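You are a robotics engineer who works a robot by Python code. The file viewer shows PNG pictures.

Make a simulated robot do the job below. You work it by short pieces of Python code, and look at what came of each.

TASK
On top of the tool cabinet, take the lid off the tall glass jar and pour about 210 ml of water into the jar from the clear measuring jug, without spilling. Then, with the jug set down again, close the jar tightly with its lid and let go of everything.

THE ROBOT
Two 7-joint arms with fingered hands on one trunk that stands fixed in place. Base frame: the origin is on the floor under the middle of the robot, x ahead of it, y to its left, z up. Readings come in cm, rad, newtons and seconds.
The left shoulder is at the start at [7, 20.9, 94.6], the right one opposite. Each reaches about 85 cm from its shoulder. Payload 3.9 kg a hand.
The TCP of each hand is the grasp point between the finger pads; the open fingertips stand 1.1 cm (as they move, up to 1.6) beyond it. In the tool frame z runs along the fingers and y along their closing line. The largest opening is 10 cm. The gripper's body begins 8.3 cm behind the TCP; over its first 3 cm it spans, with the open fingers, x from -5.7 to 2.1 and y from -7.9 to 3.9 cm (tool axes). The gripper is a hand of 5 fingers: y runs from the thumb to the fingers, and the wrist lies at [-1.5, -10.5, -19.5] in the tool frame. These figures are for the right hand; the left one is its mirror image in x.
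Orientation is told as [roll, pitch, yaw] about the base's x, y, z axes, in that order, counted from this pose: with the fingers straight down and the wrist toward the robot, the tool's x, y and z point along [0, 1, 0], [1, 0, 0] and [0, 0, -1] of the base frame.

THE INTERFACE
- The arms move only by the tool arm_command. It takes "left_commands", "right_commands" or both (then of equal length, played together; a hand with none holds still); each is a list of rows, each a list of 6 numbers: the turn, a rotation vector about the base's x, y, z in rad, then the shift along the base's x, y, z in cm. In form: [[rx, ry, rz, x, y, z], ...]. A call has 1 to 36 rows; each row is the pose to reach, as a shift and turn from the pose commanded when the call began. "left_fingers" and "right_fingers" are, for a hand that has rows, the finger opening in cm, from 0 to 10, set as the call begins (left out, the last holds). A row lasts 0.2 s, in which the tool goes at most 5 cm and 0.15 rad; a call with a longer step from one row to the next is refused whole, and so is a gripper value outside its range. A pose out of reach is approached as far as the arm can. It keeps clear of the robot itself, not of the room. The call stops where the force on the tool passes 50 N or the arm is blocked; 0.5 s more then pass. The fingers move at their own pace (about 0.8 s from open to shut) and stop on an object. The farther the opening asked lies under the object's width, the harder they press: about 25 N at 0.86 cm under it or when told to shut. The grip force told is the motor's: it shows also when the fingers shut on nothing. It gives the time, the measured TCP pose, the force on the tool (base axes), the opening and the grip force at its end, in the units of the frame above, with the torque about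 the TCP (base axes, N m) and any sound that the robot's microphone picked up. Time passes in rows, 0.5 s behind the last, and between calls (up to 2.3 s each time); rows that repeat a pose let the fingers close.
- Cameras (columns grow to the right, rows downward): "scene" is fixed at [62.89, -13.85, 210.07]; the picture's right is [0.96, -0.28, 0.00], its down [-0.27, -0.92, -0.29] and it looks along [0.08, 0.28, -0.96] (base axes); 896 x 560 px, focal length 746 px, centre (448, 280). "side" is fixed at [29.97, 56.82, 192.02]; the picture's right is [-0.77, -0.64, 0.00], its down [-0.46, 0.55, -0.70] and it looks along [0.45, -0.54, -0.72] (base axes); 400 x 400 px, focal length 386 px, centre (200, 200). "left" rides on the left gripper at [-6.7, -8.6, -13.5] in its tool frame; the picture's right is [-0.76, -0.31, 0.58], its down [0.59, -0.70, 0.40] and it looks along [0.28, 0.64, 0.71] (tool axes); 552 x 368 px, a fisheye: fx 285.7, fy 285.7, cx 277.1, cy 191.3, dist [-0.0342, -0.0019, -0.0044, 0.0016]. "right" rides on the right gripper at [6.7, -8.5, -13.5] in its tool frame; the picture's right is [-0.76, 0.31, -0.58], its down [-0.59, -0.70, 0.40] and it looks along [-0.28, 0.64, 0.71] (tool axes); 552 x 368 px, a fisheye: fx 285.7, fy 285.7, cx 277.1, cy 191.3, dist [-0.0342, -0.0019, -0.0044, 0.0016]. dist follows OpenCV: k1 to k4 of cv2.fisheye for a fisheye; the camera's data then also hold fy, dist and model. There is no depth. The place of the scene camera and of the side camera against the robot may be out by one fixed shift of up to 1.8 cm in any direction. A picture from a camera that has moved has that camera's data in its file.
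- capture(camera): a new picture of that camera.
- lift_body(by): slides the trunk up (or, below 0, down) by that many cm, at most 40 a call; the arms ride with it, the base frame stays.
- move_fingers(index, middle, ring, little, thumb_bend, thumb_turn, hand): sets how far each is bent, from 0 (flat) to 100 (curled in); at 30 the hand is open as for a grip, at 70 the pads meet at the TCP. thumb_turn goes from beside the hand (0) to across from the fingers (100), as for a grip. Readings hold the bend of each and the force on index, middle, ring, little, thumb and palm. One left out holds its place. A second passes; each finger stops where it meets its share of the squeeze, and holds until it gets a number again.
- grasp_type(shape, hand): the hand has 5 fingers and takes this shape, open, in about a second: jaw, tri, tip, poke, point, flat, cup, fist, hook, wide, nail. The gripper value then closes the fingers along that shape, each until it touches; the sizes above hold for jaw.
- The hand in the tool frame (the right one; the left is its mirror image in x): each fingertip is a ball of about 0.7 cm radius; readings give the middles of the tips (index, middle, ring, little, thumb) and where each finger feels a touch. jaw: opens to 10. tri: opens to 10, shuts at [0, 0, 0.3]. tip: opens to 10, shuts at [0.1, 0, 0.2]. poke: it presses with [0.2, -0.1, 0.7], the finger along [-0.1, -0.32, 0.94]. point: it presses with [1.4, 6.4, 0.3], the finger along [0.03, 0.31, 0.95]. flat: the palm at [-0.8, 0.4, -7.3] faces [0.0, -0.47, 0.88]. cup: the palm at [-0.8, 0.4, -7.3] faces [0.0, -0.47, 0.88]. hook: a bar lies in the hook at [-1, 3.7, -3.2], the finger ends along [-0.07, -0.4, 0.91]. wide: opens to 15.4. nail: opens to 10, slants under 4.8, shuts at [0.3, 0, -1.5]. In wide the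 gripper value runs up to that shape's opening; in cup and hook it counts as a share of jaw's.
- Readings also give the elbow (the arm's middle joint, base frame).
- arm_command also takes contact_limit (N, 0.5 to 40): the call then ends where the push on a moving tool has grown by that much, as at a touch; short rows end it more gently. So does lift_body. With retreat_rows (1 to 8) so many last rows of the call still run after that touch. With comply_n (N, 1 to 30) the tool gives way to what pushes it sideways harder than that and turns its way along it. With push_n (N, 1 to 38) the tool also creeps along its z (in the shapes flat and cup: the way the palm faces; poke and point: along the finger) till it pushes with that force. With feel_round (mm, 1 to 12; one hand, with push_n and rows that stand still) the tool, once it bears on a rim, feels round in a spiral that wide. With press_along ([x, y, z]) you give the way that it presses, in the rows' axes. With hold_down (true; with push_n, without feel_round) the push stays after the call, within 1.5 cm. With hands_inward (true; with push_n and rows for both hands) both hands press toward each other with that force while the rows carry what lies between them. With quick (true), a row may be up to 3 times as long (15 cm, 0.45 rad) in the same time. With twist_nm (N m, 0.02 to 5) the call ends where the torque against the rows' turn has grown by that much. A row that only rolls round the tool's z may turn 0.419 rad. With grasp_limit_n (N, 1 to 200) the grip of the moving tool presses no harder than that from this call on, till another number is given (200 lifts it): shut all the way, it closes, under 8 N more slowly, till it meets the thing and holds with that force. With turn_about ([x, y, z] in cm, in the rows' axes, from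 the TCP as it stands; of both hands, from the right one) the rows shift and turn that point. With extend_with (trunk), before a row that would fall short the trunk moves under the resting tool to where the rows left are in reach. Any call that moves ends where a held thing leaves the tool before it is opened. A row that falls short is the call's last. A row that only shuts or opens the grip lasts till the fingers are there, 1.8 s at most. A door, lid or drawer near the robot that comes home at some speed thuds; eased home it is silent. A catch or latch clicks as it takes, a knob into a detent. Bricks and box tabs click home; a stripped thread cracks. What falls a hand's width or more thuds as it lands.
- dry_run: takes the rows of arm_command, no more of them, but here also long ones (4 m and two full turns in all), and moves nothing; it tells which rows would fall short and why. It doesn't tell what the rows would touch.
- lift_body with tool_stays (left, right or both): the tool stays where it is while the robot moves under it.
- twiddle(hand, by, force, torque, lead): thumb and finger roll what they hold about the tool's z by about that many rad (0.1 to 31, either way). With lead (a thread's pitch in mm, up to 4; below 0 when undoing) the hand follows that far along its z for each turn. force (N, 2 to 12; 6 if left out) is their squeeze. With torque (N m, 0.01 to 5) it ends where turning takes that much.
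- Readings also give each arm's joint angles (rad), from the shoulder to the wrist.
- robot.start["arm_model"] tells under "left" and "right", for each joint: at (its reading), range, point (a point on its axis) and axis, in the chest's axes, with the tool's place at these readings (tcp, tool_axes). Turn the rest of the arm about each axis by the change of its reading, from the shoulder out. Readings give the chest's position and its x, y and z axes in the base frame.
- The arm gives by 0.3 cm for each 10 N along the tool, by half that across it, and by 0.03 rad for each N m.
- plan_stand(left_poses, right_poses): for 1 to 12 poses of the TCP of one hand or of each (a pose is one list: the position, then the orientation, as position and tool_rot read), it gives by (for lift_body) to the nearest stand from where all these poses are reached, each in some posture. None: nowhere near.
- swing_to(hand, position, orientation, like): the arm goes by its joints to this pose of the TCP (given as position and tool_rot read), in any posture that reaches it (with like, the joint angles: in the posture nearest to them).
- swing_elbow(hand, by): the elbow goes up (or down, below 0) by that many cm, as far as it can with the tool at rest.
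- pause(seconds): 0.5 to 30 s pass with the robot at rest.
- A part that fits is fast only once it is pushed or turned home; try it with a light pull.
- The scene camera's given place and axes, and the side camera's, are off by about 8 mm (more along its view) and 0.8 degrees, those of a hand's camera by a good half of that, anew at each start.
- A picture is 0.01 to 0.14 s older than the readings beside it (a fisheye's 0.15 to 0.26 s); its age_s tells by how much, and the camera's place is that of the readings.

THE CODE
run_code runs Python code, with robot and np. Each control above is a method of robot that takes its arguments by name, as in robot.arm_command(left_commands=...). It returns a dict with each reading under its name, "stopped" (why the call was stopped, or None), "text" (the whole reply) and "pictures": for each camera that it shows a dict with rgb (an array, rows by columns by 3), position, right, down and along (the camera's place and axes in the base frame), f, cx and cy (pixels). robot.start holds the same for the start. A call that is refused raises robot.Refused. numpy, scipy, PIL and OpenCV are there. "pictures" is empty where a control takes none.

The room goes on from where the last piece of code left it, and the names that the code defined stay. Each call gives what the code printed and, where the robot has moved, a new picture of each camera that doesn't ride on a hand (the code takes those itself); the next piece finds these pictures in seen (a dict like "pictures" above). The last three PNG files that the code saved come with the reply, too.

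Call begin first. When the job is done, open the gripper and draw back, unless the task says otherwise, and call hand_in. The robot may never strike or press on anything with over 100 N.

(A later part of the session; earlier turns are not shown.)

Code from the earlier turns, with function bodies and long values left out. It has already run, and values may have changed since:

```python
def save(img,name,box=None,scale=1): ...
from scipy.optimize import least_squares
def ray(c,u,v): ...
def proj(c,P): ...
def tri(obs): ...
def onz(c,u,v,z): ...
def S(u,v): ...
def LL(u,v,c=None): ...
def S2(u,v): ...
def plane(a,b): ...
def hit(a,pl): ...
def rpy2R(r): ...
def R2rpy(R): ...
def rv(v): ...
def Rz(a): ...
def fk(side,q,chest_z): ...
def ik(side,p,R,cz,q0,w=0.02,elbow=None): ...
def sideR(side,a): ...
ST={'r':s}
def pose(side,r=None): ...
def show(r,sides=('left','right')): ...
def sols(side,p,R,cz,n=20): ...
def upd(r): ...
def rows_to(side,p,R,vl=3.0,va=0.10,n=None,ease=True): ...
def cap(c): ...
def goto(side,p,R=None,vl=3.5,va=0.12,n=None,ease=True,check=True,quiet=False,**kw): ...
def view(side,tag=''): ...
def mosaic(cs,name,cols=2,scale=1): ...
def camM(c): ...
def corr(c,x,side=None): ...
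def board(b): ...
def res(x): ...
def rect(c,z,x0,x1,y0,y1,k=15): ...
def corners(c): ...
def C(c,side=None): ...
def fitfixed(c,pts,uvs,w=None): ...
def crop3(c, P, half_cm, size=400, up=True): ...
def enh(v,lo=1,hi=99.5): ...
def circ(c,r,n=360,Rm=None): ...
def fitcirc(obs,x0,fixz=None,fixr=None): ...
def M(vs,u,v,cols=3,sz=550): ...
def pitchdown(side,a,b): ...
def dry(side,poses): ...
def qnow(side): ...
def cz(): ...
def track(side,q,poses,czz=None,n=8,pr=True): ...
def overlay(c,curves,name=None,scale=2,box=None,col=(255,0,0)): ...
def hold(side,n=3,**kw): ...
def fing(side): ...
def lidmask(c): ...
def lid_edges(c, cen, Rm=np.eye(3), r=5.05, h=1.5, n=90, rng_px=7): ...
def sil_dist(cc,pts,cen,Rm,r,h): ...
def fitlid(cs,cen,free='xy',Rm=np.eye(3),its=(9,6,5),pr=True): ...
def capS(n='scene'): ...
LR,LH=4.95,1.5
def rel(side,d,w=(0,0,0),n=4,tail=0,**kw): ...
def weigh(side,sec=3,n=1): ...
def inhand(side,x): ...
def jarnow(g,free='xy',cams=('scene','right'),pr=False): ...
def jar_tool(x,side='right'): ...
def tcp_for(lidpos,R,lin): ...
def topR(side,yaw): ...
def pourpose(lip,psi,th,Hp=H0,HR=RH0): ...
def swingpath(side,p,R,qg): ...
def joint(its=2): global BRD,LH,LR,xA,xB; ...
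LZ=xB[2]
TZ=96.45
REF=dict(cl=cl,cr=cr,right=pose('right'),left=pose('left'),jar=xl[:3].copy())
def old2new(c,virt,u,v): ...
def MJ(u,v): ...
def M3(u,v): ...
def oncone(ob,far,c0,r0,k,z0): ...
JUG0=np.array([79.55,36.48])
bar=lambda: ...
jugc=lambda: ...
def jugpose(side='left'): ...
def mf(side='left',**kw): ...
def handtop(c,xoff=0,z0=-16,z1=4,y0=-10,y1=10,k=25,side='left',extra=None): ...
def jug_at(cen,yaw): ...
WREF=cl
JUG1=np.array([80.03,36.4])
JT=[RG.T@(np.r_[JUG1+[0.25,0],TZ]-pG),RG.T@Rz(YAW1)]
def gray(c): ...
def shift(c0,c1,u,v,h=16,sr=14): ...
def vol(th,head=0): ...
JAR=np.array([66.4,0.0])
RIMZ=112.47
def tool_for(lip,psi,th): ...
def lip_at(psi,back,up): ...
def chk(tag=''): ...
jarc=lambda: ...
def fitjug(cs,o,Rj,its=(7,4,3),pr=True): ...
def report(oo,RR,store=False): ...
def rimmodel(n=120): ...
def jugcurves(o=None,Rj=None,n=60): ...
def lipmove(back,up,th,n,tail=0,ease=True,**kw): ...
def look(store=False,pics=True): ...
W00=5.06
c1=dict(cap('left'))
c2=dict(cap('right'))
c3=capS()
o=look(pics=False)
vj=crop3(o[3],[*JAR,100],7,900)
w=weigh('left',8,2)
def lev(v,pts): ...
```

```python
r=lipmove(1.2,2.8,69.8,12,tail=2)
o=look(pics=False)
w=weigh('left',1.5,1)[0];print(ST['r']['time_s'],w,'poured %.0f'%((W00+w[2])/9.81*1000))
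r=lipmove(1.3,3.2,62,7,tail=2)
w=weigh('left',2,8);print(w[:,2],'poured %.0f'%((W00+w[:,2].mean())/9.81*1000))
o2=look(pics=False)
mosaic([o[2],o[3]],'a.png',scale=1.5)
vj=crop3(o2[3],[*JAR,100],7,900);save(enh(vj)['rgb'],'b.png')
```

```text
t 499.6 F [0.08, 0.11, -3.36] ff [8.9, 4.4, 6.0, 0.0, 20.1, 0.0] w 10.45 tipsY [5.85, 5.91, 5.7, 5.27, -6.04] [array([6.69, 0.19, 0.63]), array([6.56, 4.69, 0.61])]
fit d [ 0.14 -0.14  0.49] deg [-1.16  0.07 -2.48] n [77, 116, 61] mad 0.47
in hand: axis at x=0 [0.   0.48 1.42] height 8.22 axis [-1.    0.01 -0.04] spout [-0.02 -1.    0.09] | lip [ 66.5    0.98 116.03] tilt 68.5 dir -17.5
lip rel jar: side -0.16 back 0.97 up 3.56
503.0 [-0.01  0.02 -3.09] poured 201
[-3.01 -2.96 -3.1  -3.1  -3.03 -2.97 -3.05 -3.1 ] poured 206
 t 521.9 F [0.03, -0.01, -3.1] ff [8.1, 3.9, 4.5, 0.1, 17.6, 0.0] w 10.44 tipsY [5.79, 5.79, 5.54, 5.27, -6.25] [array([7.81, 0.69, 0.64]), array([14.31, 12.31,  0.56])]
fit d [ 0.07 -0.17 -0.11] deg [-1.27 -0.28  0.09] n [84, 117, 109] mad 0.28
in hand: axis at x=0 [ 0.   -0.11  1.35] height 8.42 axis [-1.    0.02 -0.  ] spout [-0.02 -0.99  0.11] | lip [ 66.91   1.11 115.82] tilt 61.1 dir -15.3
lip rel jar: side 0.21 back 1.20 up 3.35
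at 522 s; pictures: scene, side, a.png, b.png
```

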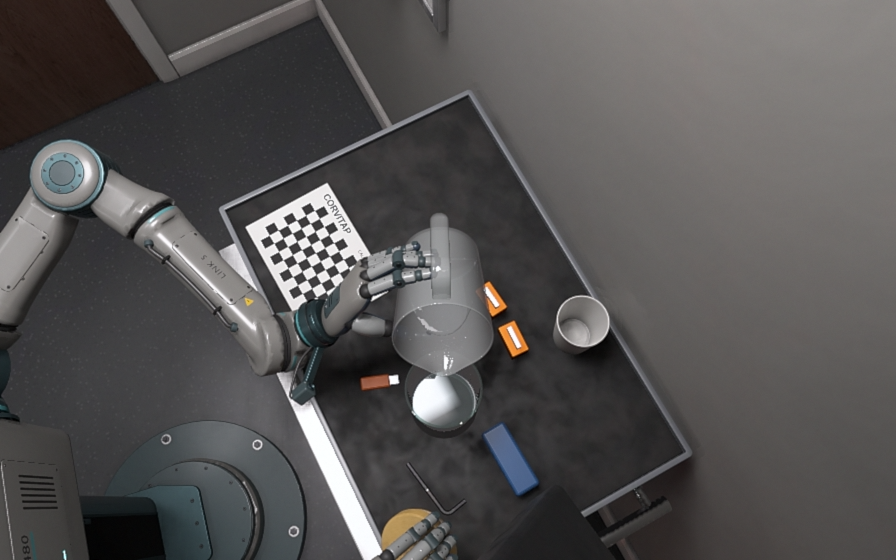

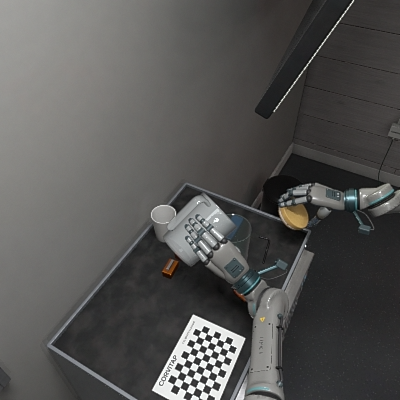

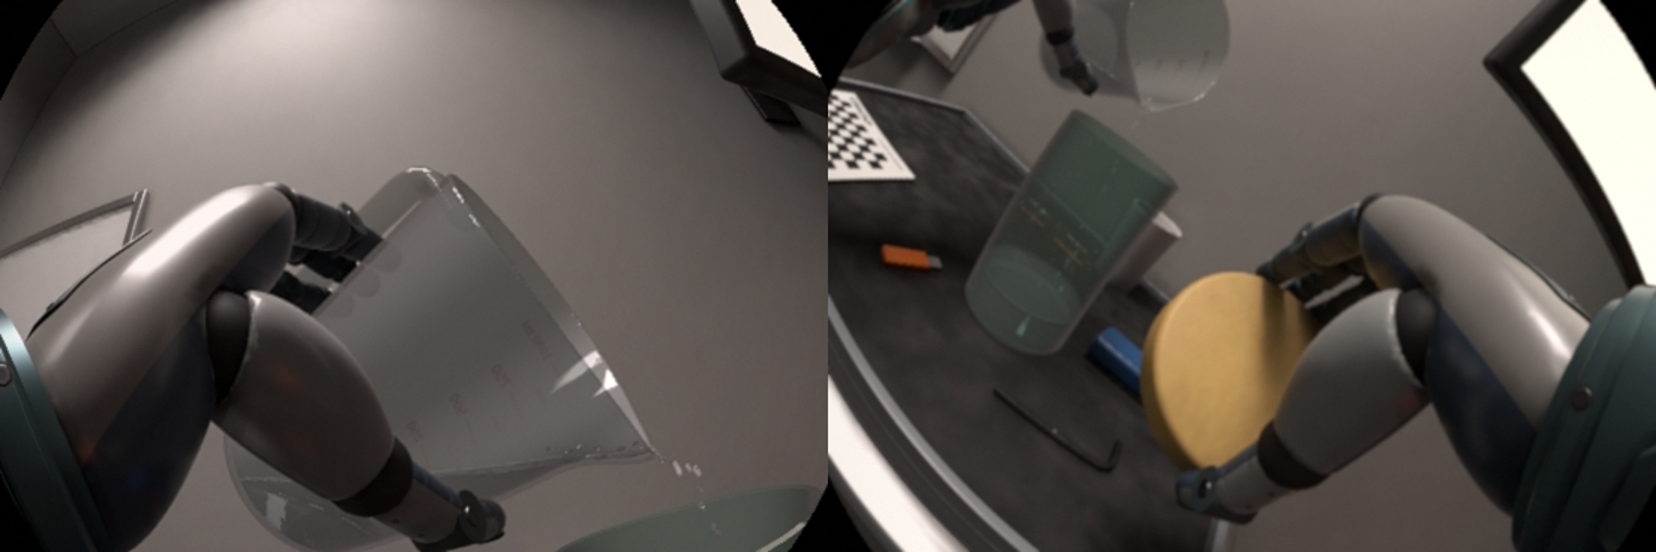

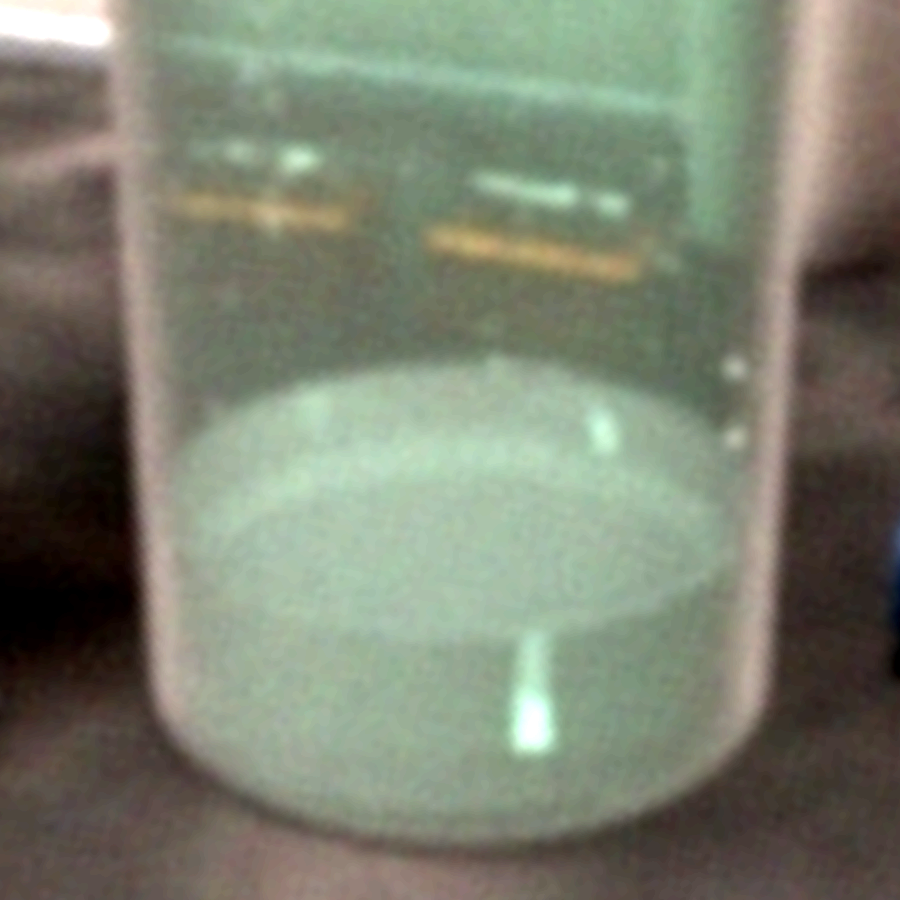

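```python
W00=5.05
r=lipmove(1.3,2.7,70.3,12,tail=2)
w=weigh('left',1.3,2);print(ST['r']['time_s'],w[:,2])
r=lipmove(1.4,3.2,61,8,tail=2)
w=weigh('left',1.5,8);print(w[:,2],'poured %.0f'%((W00+w[:,2].mean())/9.81*1000))
o2=look(pics=False)
vj=crop3(o2[3],[*JAR,100],7,900);save(enh(vj)['rgb'],'b.png')
r=lipmove(2.6,4.2,47,10,tail=2)
r=lipmove(6,3.8,30,10)
r=lipmove(11,2.2,0,16,tail=3)
o=look(store=True)
save(enh(vj)['rgb'],'c.png')
```

```text
527.9 [-2.68 -3.12]
[-3.   -3.08 -2.91 -2.96 -3.08 -2.91 -2.79 -2.92] poured 213
 t 542.8 F [0.02, 0.16, -2.92] ff [7.9, 3.9, 4.8, 0.0, 17.5, 0.0] w 10.45 tipsY [5.79, 5.81, 5.67, 5.27, -6.25] [array([6.81, 1.69, 0.67]), array([14.31, 12.44,  0.58])]
fit d [ 0.13 -0.05 -0.09] deg [-0.73 -0.29  0.99] n [88, 119, 111] mad 0.43
in hand: axis at x=0 [ 0.   -0.02  1.35] height 8.52 axis [-1.    0.01  0.01] spout [-0.01 -0.99  0.12] | lip [ 67.     1.26 115.83] tilt 60.5 dir -14.3
lip rel jar: side 0.25 back 1.37 up 3.36
 t 551.4 F [0.36, -0.03, -3.01] ff [9.3, 5.2, 7.2, 0.1, 19.0, 0.0] w 10.5 tipsY [5.88, 6.0, 5.78, 5.27, -6.03] [array([ 2.69, -0.81,  0.94]), array([6.56, 6.19, 0.7 ])]
fit d [ 0.13 -0.02 -0.06] deg [-1.31 -1.26  0.61] n [110, 115, 118] mad 0.24
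in hand: axis at x=0 [0.   0.08 1.38] height 8.55 axis [-1.    0.01 -0.03] spout [-0.02 -0.99  0.11] | lip [ 69.45  10.68 114.73] tilt 1.6 dir -117.8
lip rel jar: side 0.19 back 11.10 up 2.26
at 551 s; pictures: scene, side, a.png, b.png, c.png
```

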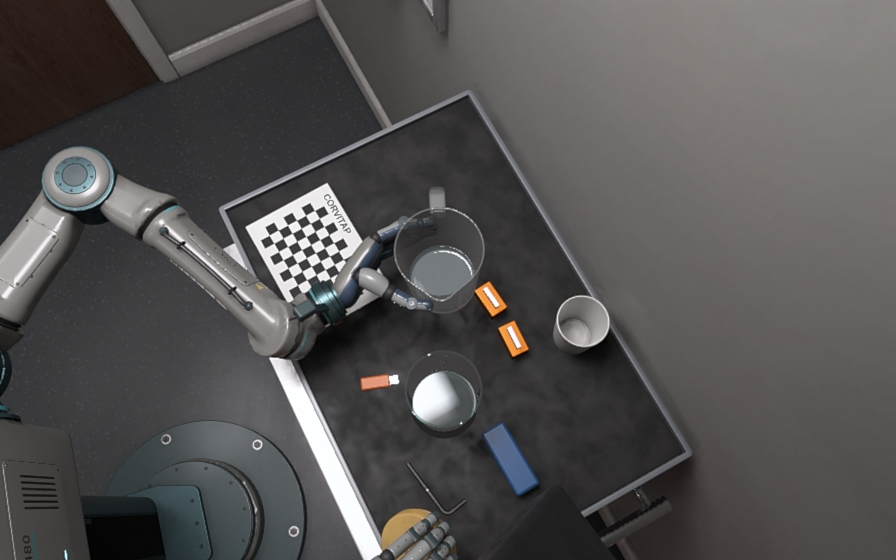

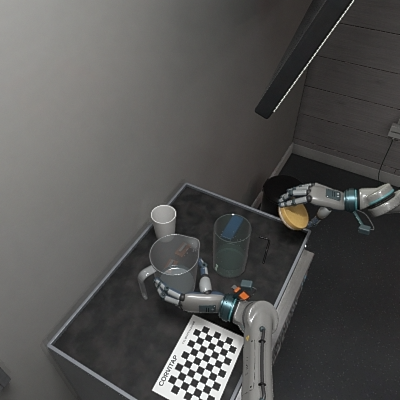

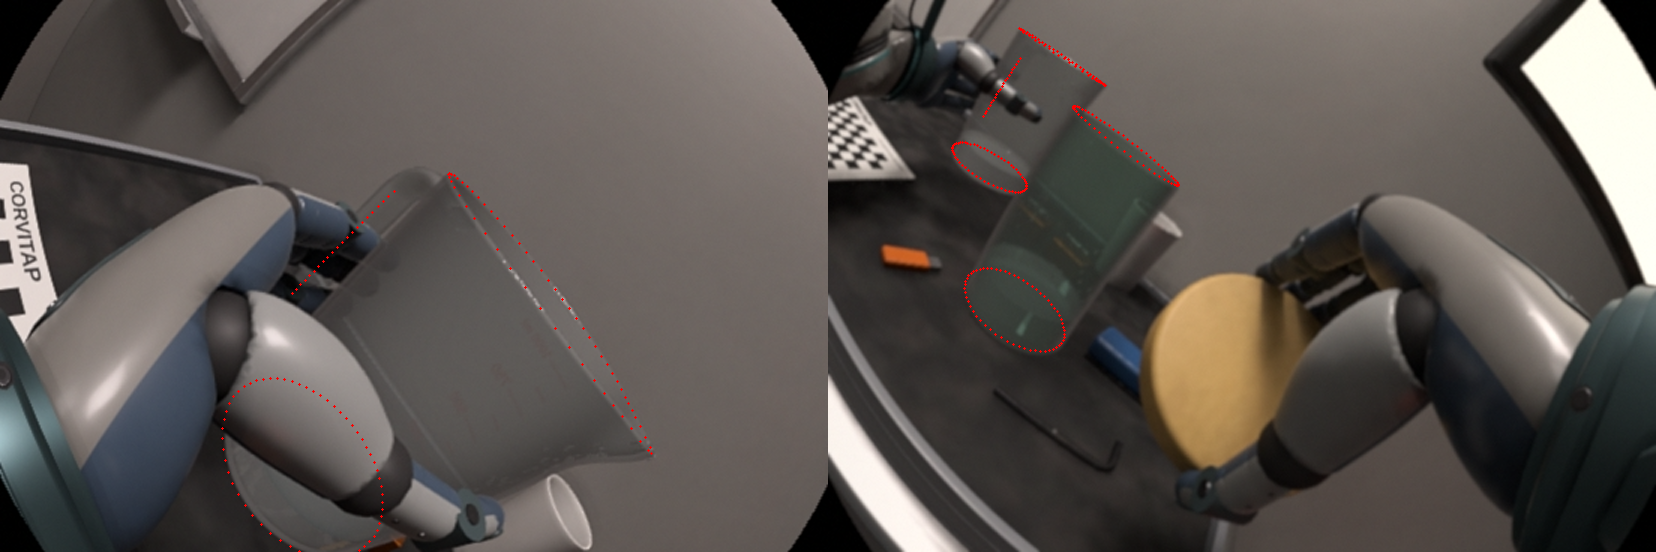

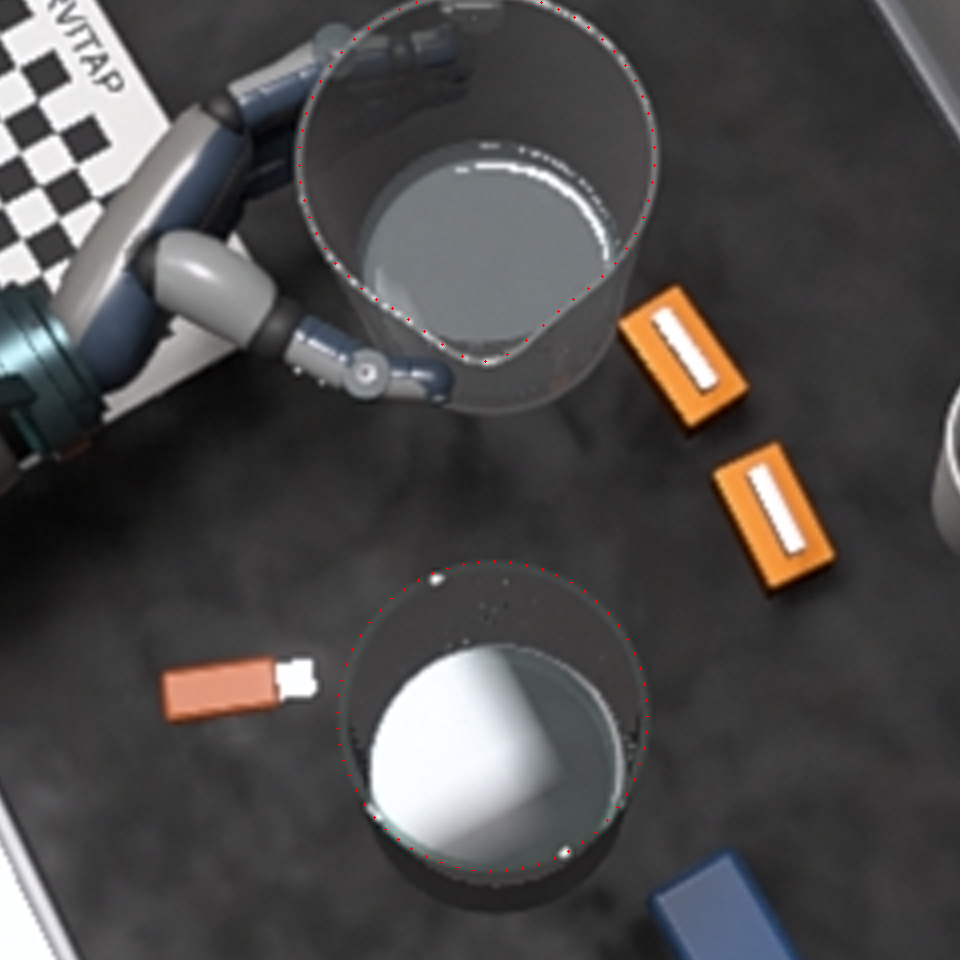

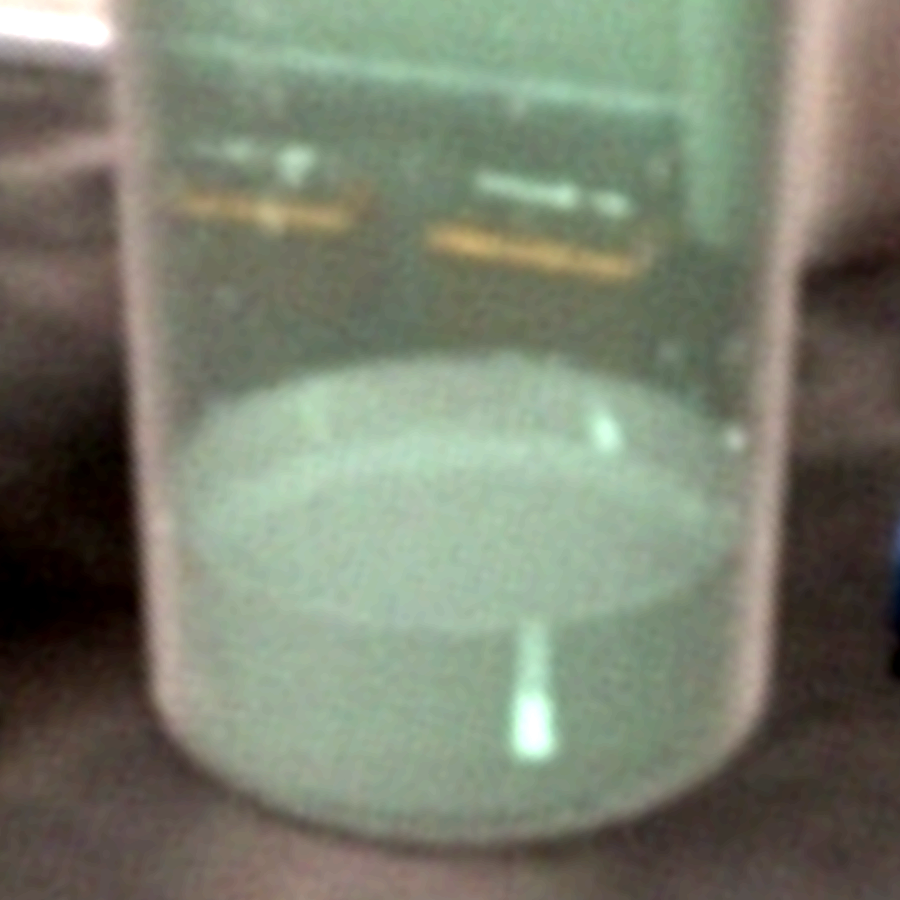

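```python
def tool_base(o,yaw):
    Rj=Rz(yaw);R=Rj@JT[1].T;return np.array(o,float)-R@JT[0],R
goto('left',*tool_base([79.4,36.45,TZ+4.0],0),vl=1.4,va=0.04)
goto('left',*tool_base([79.4,36.45,TZ+1.0],0),vl=0.8)
w=weigh('left',1.5,6);print(w[:,2],w[:,2].mean(),'poured %.0f'%((W00+w[:,2].mean())/9.81*1000))
o=look(pics=False)
print('base',o[0])
for i in range(8):
    r=rel('left',[0,0,-0.25],n=2,tail=3);print(r['left_position'],r['left_mean force'],r['left_ft_torque'])
    if r['left_mean force'][2]>-0.4: break
s1=capS();overlay(s1,jug_at(JUG0,0),'b.png',5,(330,40,530,220))
```

```text
L t 556.3 p [77.82, 36.52, 109.08] rot [-1.546, -0.007, 1.46] F [-0.7, -0.1, -2.9] T [-0.02, 0.03, -0.02] w 10.49 gf 17.8 ff [10.0, 4.6, 6.6, 0.1, 18.7, 0.1] q [1.599, 0.925, 1.429, 1.443, -0.358, 1.237, -0.237] el [26.61, 42.14, 111.59]
L t 557.8 p [78.06, 36.51, 105.95] rot [-1.543, -0.014, 1.454] F [0.3, -1.4, -2.1] T [-0.03, 0.03, 0.01] w 10.41 gf 18.1 ff [9.3, 5.3, 6.1, 0.0, 18.4, 0.0] q [1.557, 0.911, 1.4, 1.419, -0.41, 1.225, -0.164] el [26.92, 41.71, 111.04]
[-2.8  -2.96 -3.06 -3.   -2.62 -2.77] -2.8683333333333336 poured 222
 t 566.8 F [-0.32, -0.03, -2.77] ff [10.7, 5.2, 5.8, 0.0, 19.2, 0.0] w 10.45 tipsY [5.88, 5.95, 5.74, 5.27, -6.03] [array([ 2.56, -0.56,  0.93]), array([9.56, 7.19, 0.45])]
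fit d [0.16 0.03 0.12] deg [-0.2   1.19  0.35] n [93, 119, 119] mad 0.25
in hand: axis at x=0 [0.   0.12 1.51] height 8.43 axis [-1.    0.02 -0.01] spout [-0.02 -0.99  0.12] | lip [ 79.71  29.57 111.54] tilt 1.2 dir 94.5
lip rel jar: side 5.20 back 32.01 up -0.93
base [79.4  36.45 97.51]
[78.09, 36.62, 105.89] [0.4, 0.1, -3.05] [-0.03, 0.08, 0.0]
[78.15, 36.54, 105.64] [-0.31, 0.06, -3.05] [-0.01, 0.05, 0.0]
[78.03, 36.52, 105.25] [0.35, 0.01, -3.05] [0.01, 0.04, -0.03]
[78.11, 36.54, 105.09] [-0.07, -0.27, -2.91] [-0.02, 0.04, -0.01]
[78.01, 36.44, 104.94] [-0.64, -0.19, -0.74] [0.04, -0.03, 0.02]
[77.97, 36.49, 104.77] [0.01, -0.02, 3.18] [0.21, 0.02, 0.05]
at 574 s; pictures: scene, side, b.png
```

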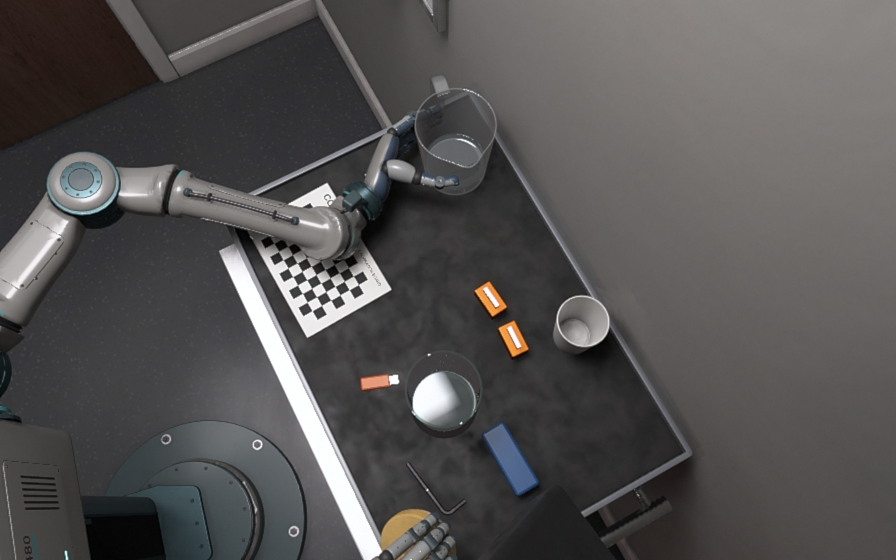

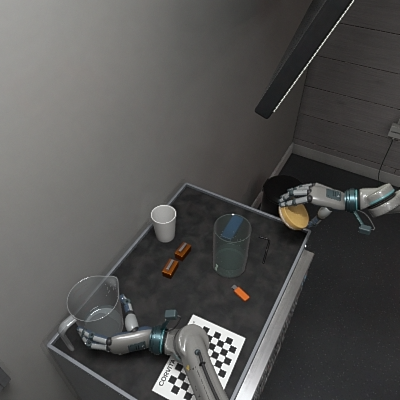

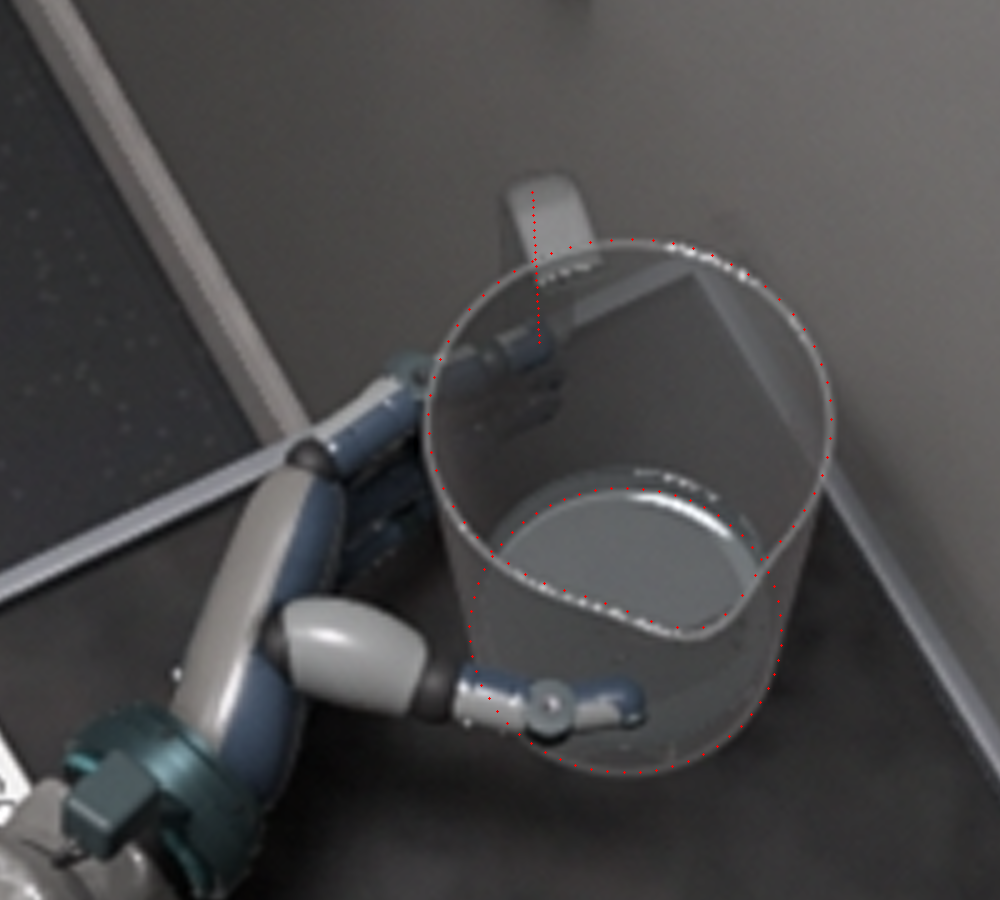

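```python
r=rel('left',[0,0,0.15],n=2,tail=2);print(r['left_mean force'])
r=hold('left',3,left_fingers=0,grasp_limit_n=6)
r=hold('left',4,left_fingers=13.0);fing('left')
p,R=pose('left');r=rel('left',-6*R[:,2],n=10,contact_limit=3);show(r,('left',))
goto('left',[68.5,36.8,105.66],pitchdown('left',-3,4),left_fingers=10)
cl=view('left');s1=capS()
va=crop3(WREF,[*JUG1,100.5],8,800);vb=crop3(cl,[*JUG0,100.5],8,800)
mosaic([enh(va),enh(vb)],'a.png');overlay(s1,jug_at(JUG0,0),'b.png',4,(330,40,530,220))
```

```text
[-0.64, 0.05, 1.75]
left w 12.99 gf 0.0 bend [21.0, 22.0, 20.0, 11.0, 0.0, 100.0] ff [0.0, 0.0, 0.1, 0.0, 0.0, 0.0] tips [[-0.81, 7.02, -0.85], [1.14, 7.21, -0.66], [2.67, 7.35, -0.9], [4.37, 6.72, -3.14], [0.11, -7.41, -0.37]]
L t 580.4 p [72.03, 37.15, 104.85] rot [-1.544, -0.015, 1.454] F [0.1, -0.3, 0.0] T [0.02, 0.02, 0.0] w 13.0 gf 0.1 ff [0.1, 0.0, 0.0, 0.1, 0.0, 0.0] q [1.578, 1.096, 1.34, 1.696, -0.496, 1.347, -0.166] el [22.7, 45.12, 111.26]
L t 581.5 p [68.5, 36.65, 105.68] rot [-1.501, 0.001, 1.519] F [0.1, -0.5, 0.7] T [0.0, -0.01, -0.01] w 10.35 gf 5.3 ff [0.0, 0.0, 0.0, 0.0, 0.1, 0.0] q [1.634, 1.162, 1.323, 1.861, -0.475, 1.529, -0.305] el [21.15, 45.82, 111.83]
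at 582 s; pictures: scene, side, a.png, b.png
```

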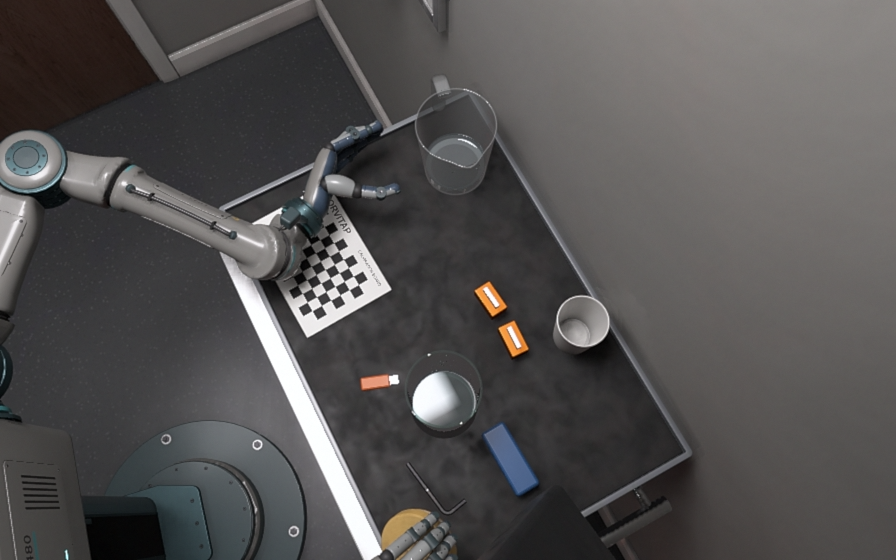

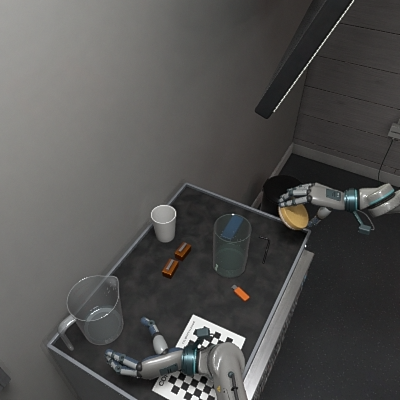

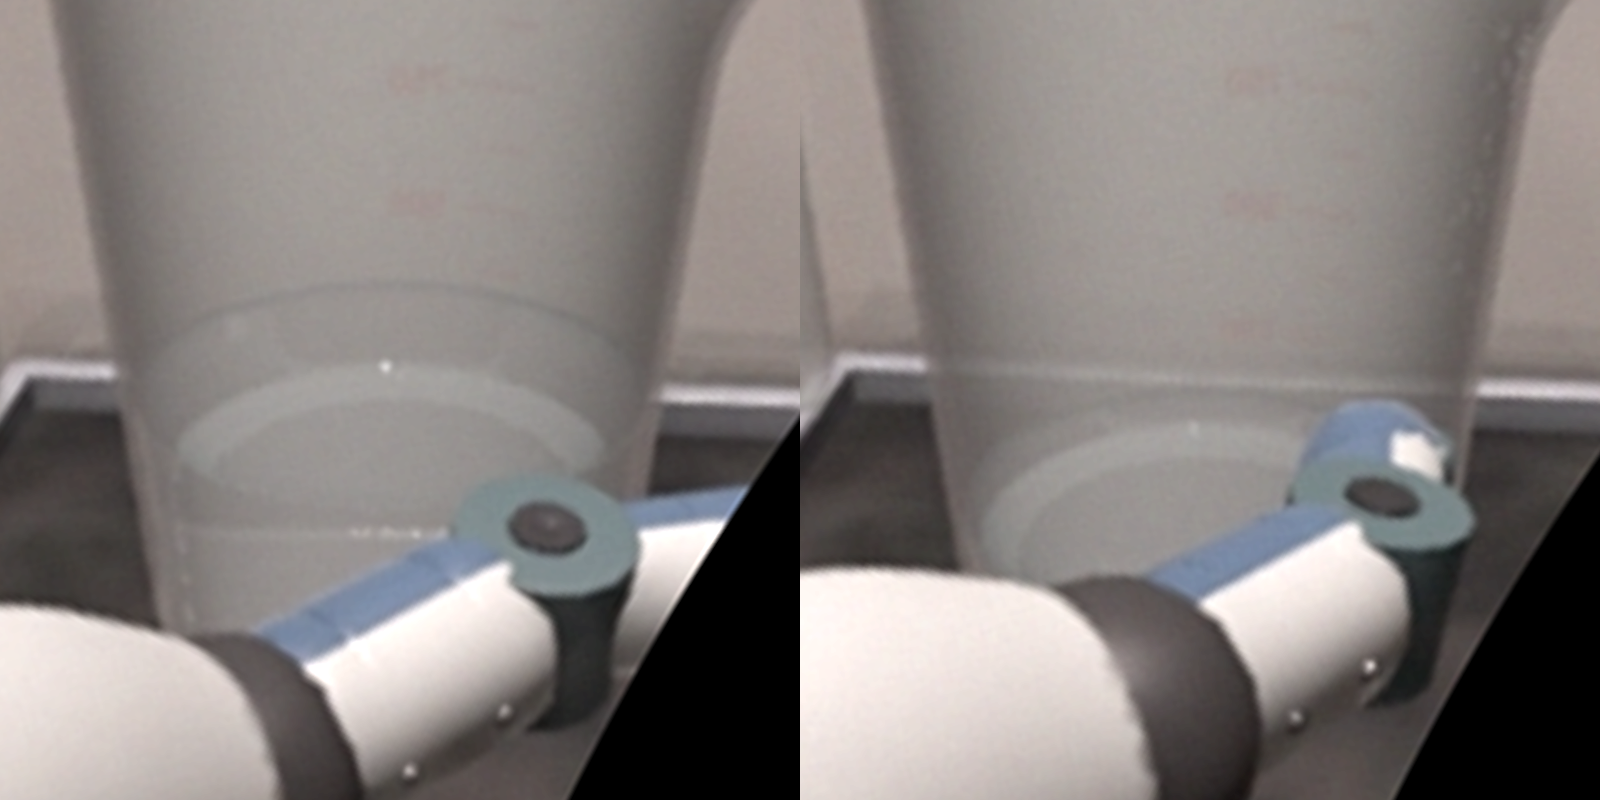

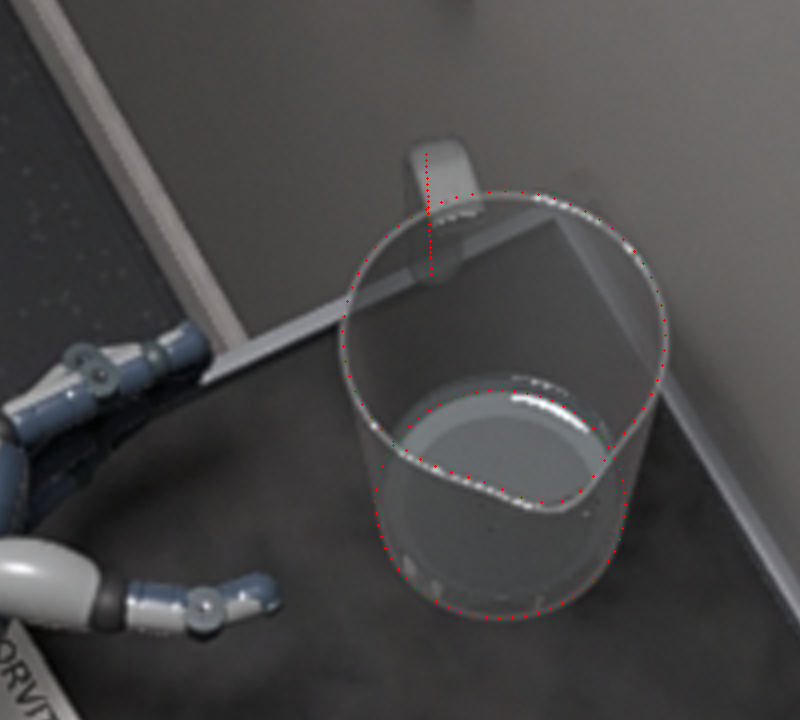

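```python
goto('left',[61,25,109],pitchdown('left',-35,2),left_fingers=14,grasp_limit_n=18,quiet=True)
pLr,RLr=REF['left'];goto('left',pLr-13*RLr[:,2],RLr,quiet=True);goto('left',pLr-2*RLr[:,2],RLr,vl=1.5)
clj=view('left');s1j=capS()
pRr,RRr=REF['right']
goto('right',[58,-15,119],RRr,vl=2,va=0.08,quiet=True)
goto('right',pRr+[0,0,5.5],RRr,vl=2,quiet=True)
goto('right',pRr+[0,0,3.1],RRr,vl=1);fing('right')
cl=view('left');cr=view('right');s2=capS('side')
mosaic([REF['cr'],cr,REF['cl'],cl],'a.png',scale=1.5)
cur=[circ([*JAR,RIMZ],4.93,90),circ([*JAR,RIMZ],4.65,90)]
overlay(s1j,cur,'b.png',8,(390,335,495,445))
```

```text
L t 588.7 p [64.77, 2.39, 106.16] rot [-1.538, 0.003, 0.612] F [1.1, -0.2, 0.0] T [-0.02, -0.01, -0.02] w 14.02 gf 0.1 ff [0.1, 0.0, 0.1, 0.1, 0.1, 0.0] q [1.646, 0.857, 1.318, 1.983, -0.436, 0.956, -0.023] el [27.85, 40.84, 112.16]
R t 597.3 p [66.09, 0.52, 116.62] rot [0.005, -0.01, 0.348] F [0.5, -0.9, -0.5] T [0.0, 0.0, -0.02] w 9.44 gf 21.5 ff [7.1, 7.5, 5.1, 0.0, 19.1, 0.0] q [2.239, 0.215, 1.18, 1.002, -0.773, -1.34, 0.78] el [30.1, -24.22, 128.21]
right w 9.44 gf 21.5 bend [33.0, 33.0, 36.0, 38.0, 32.0, 99.0] ff [7.1, 7.5, 5.1, 0.0, 19.1, 0.0] tips [[0.64, 5.22, 0.03], [-1.18, 5.4, 0.4], [-2.83, 5.04, 0.11], [-4.32, 4.67, -1.7], [-0.08, -5.38, 0.3]]
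right_touch [[0.48, 4.64, -0.18], [-1.14, 4.87, 0.43], [-2.74, 4.52, -0.17], None, [-0.2, -5.0, 0.22]]
at 598 s; pictures: scene, side, a.png, b.png
```

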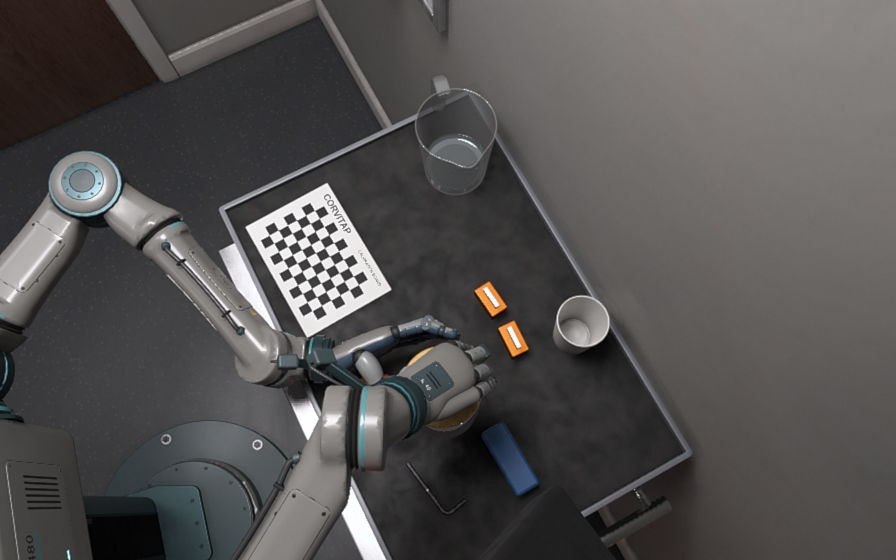

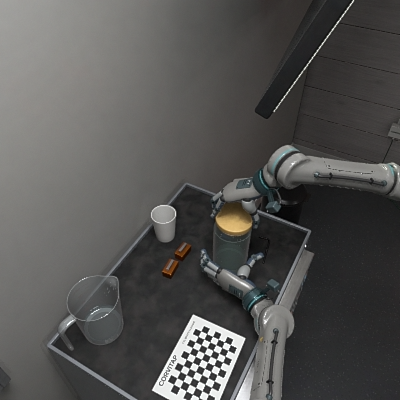

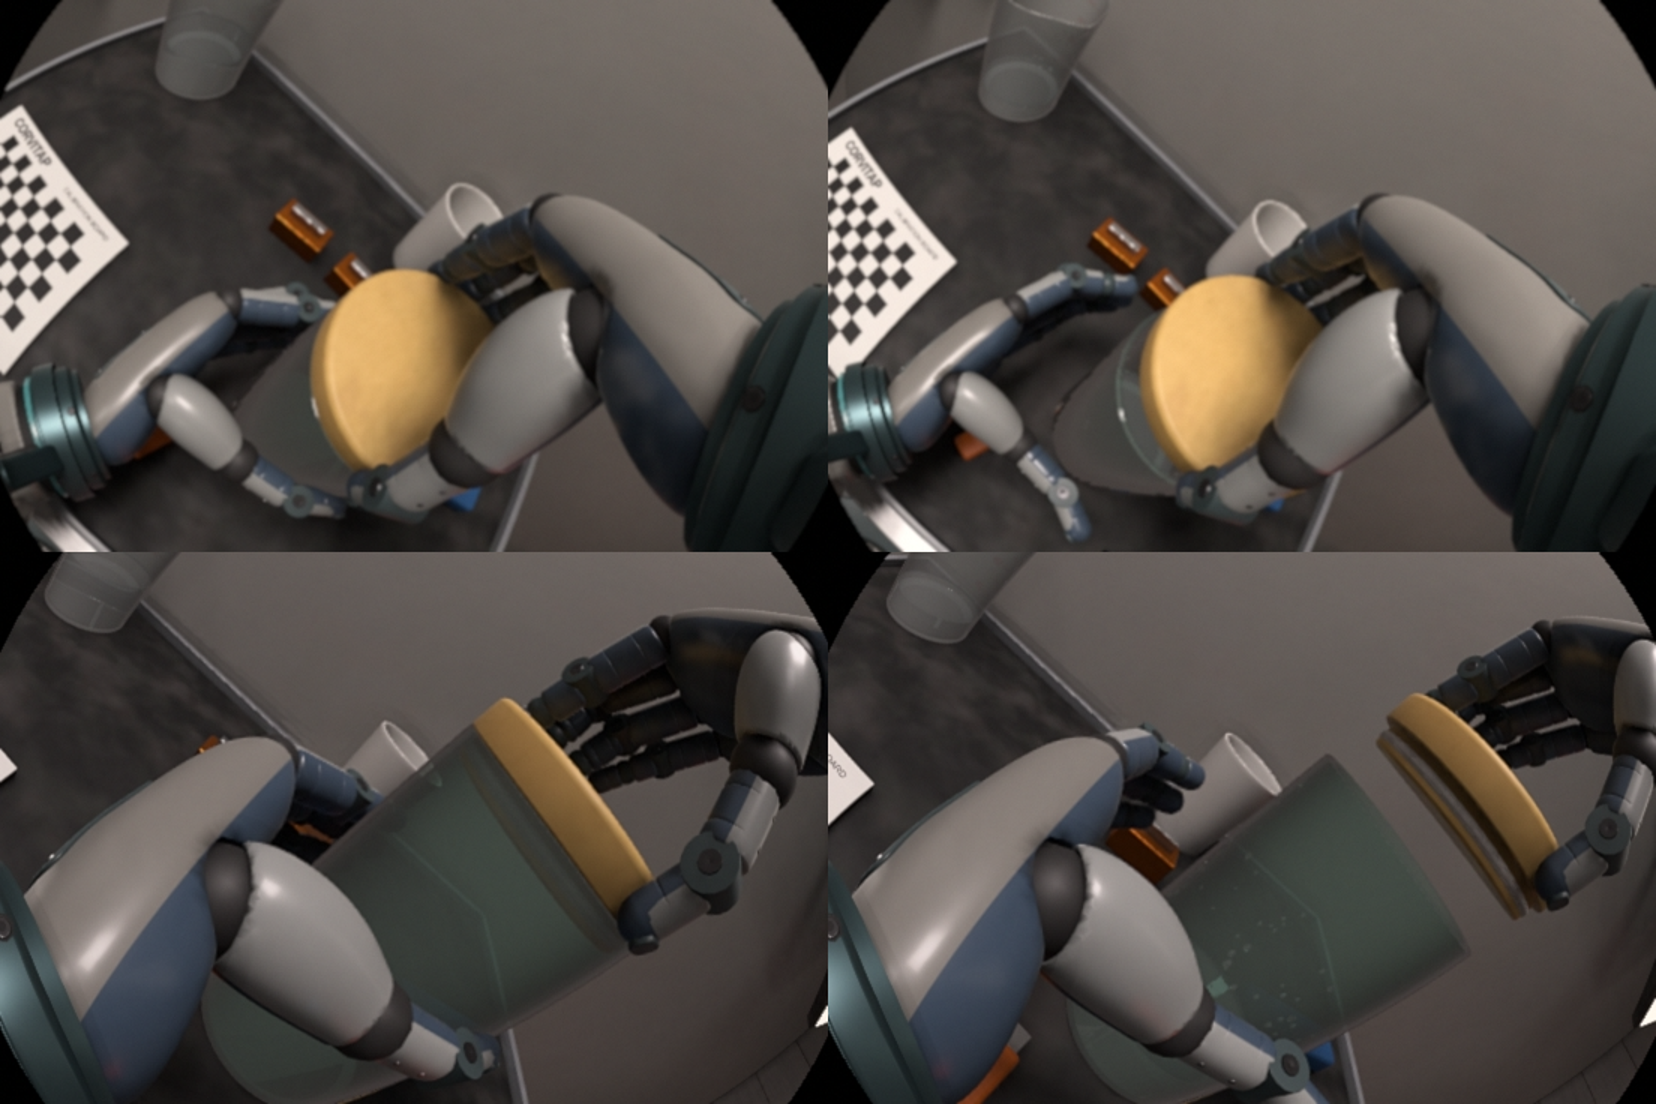

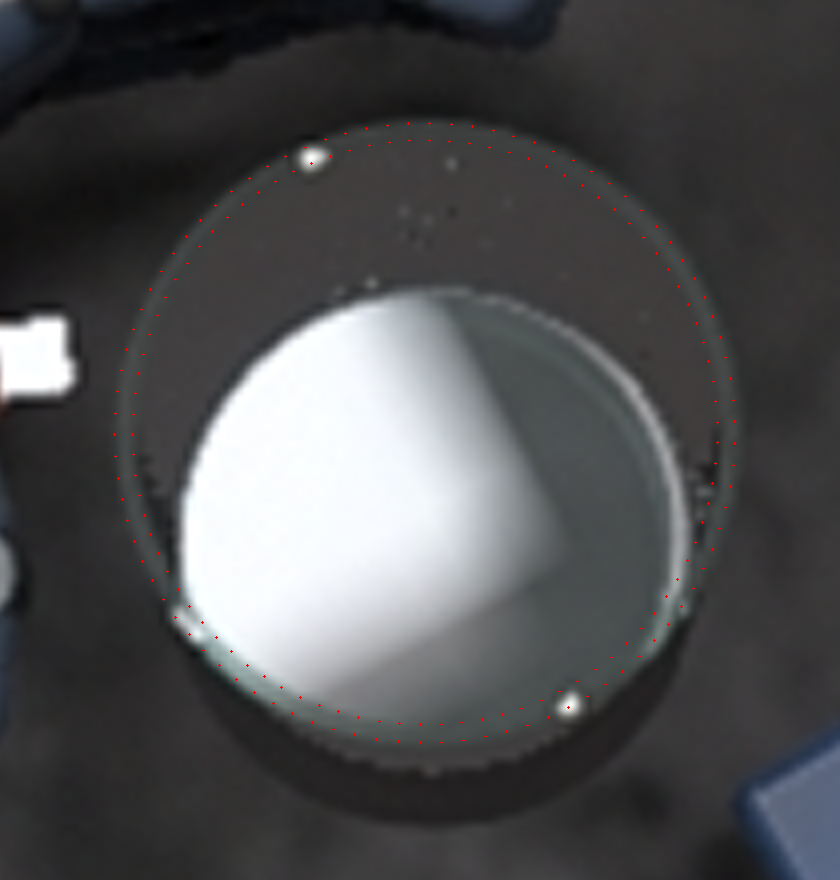

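```python
def lid_edges2(c,cen,Rm,excl,rp):
    p=lid_edges(c,cen,Rm,LR,LH,n=120,rng_px=rp)
    m=np.ones(len(p),bool)
    for fn in excl: m&=~fn(p)
    return p[m]
def fitlid2(items,cen,its=(8,5,4)):
    x=np.r_[cen,0,0]
    for rp in its:
        E=[(C(c),lid_edges2(c,x[:3],rv([x[3],x[4],0]),ex,rp)) for c,ex in items]
        f=lambda y:np.concatenate([sil_dist(cc,p,y[:3],rv([y[3],y[4],0]),LR,LH) for cc,p in E])
        r=least_squares(f,x,loss='cauchy',f_scale=0.7,x_scale=[1,1,1,.2,.2]);x=r.x
    print('lid',x[:3],'tilt deg',np.degrees(x[3:]),[len(e[1]) for e in E],'mad %.2f'%np.median(np.abs(r.fun)));return x,E
exR=[lambda p:(p[:,0]>281)|(p[:,1]>305)]
def exL(c,cen):  # keep only the upper outline and the free end
    cc=C(c)
    def fn(p):
        out=[]
        for u,v in p:
            o,d=ray(cc,u,v);t=((np.array(cen)-o)[:2]@d[:2])/(d[:2]@d[:2]);P=o+t*d;lat=np.cross(np.r_[d[:2],0]/np.linalg.norm(d[:2]),P-cen)[2]
            out.append(lat<-3.0 or (P[2]<cen[2]-1.0 and lat<4.6))
        return np.array(out,bool)
    return [fn]
x0_,E0=fitlid2([(REF['cr'],exR),(REF['cl'],exL(REF['cl'],np.r_[JAR,LZ]))],np.r_[JAR,LZ])
x1_,E1=fitlid2([(cr,exR),(cl,exL(cl,np.r_[JAR,LZ+3.1]))],np.r_[JAR,LZ+3.1])
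def lidcurves(x):
    Rm=rv([x[3],x[4],0]);return [circ(x[:3],LR,120,Rm),circ(x[:3]-Rm[:,2]*LH,LR,120,Rm),circ(x[:3]-Rm[:,2]*(LH+1.15),4.55,120,Rm)]
def vover(v,curves):
    d=dict(v);d.pop('side',None);return overlay(d,curves,None,1)
a=crop3(REF['cl'],[*JAR,114],7,800);b=crop3(cl,[*JAR,114],7,800)
mosaic([vover(a,lidcurves(x0_)),vover(b,lidcurves(x1_)+cur[:1])],'a.png')
mosaic([overlay(REF['cr'],lidcurves(x0_)[:2],None,4,(180,160,360,340)),overlay(cr,lidcurves(x1_)[:2]+cur,None,4,(180,160,360,340))],'b.png')
print(REF['right'][0],pose('right')[0],ST['r']['right_tool_rot'],R2rpy(RRr))
```

```text
lid [ 66.31  -0.01 113.73] tilt deg [0.73 1.12] [42, 52] mad 0.09
lid [ 66.1   -0.17 116.6 ] tilt deg [-2.46  0.22] [40, 43] mad 0.11
[ 66.15   0.66 113.38] [ 66.1    0.55 116.57] [0.005, -0.01, 0.348] [ 0.   -0.    0.35]
at 598 s; pictures: a.png, b.png
```

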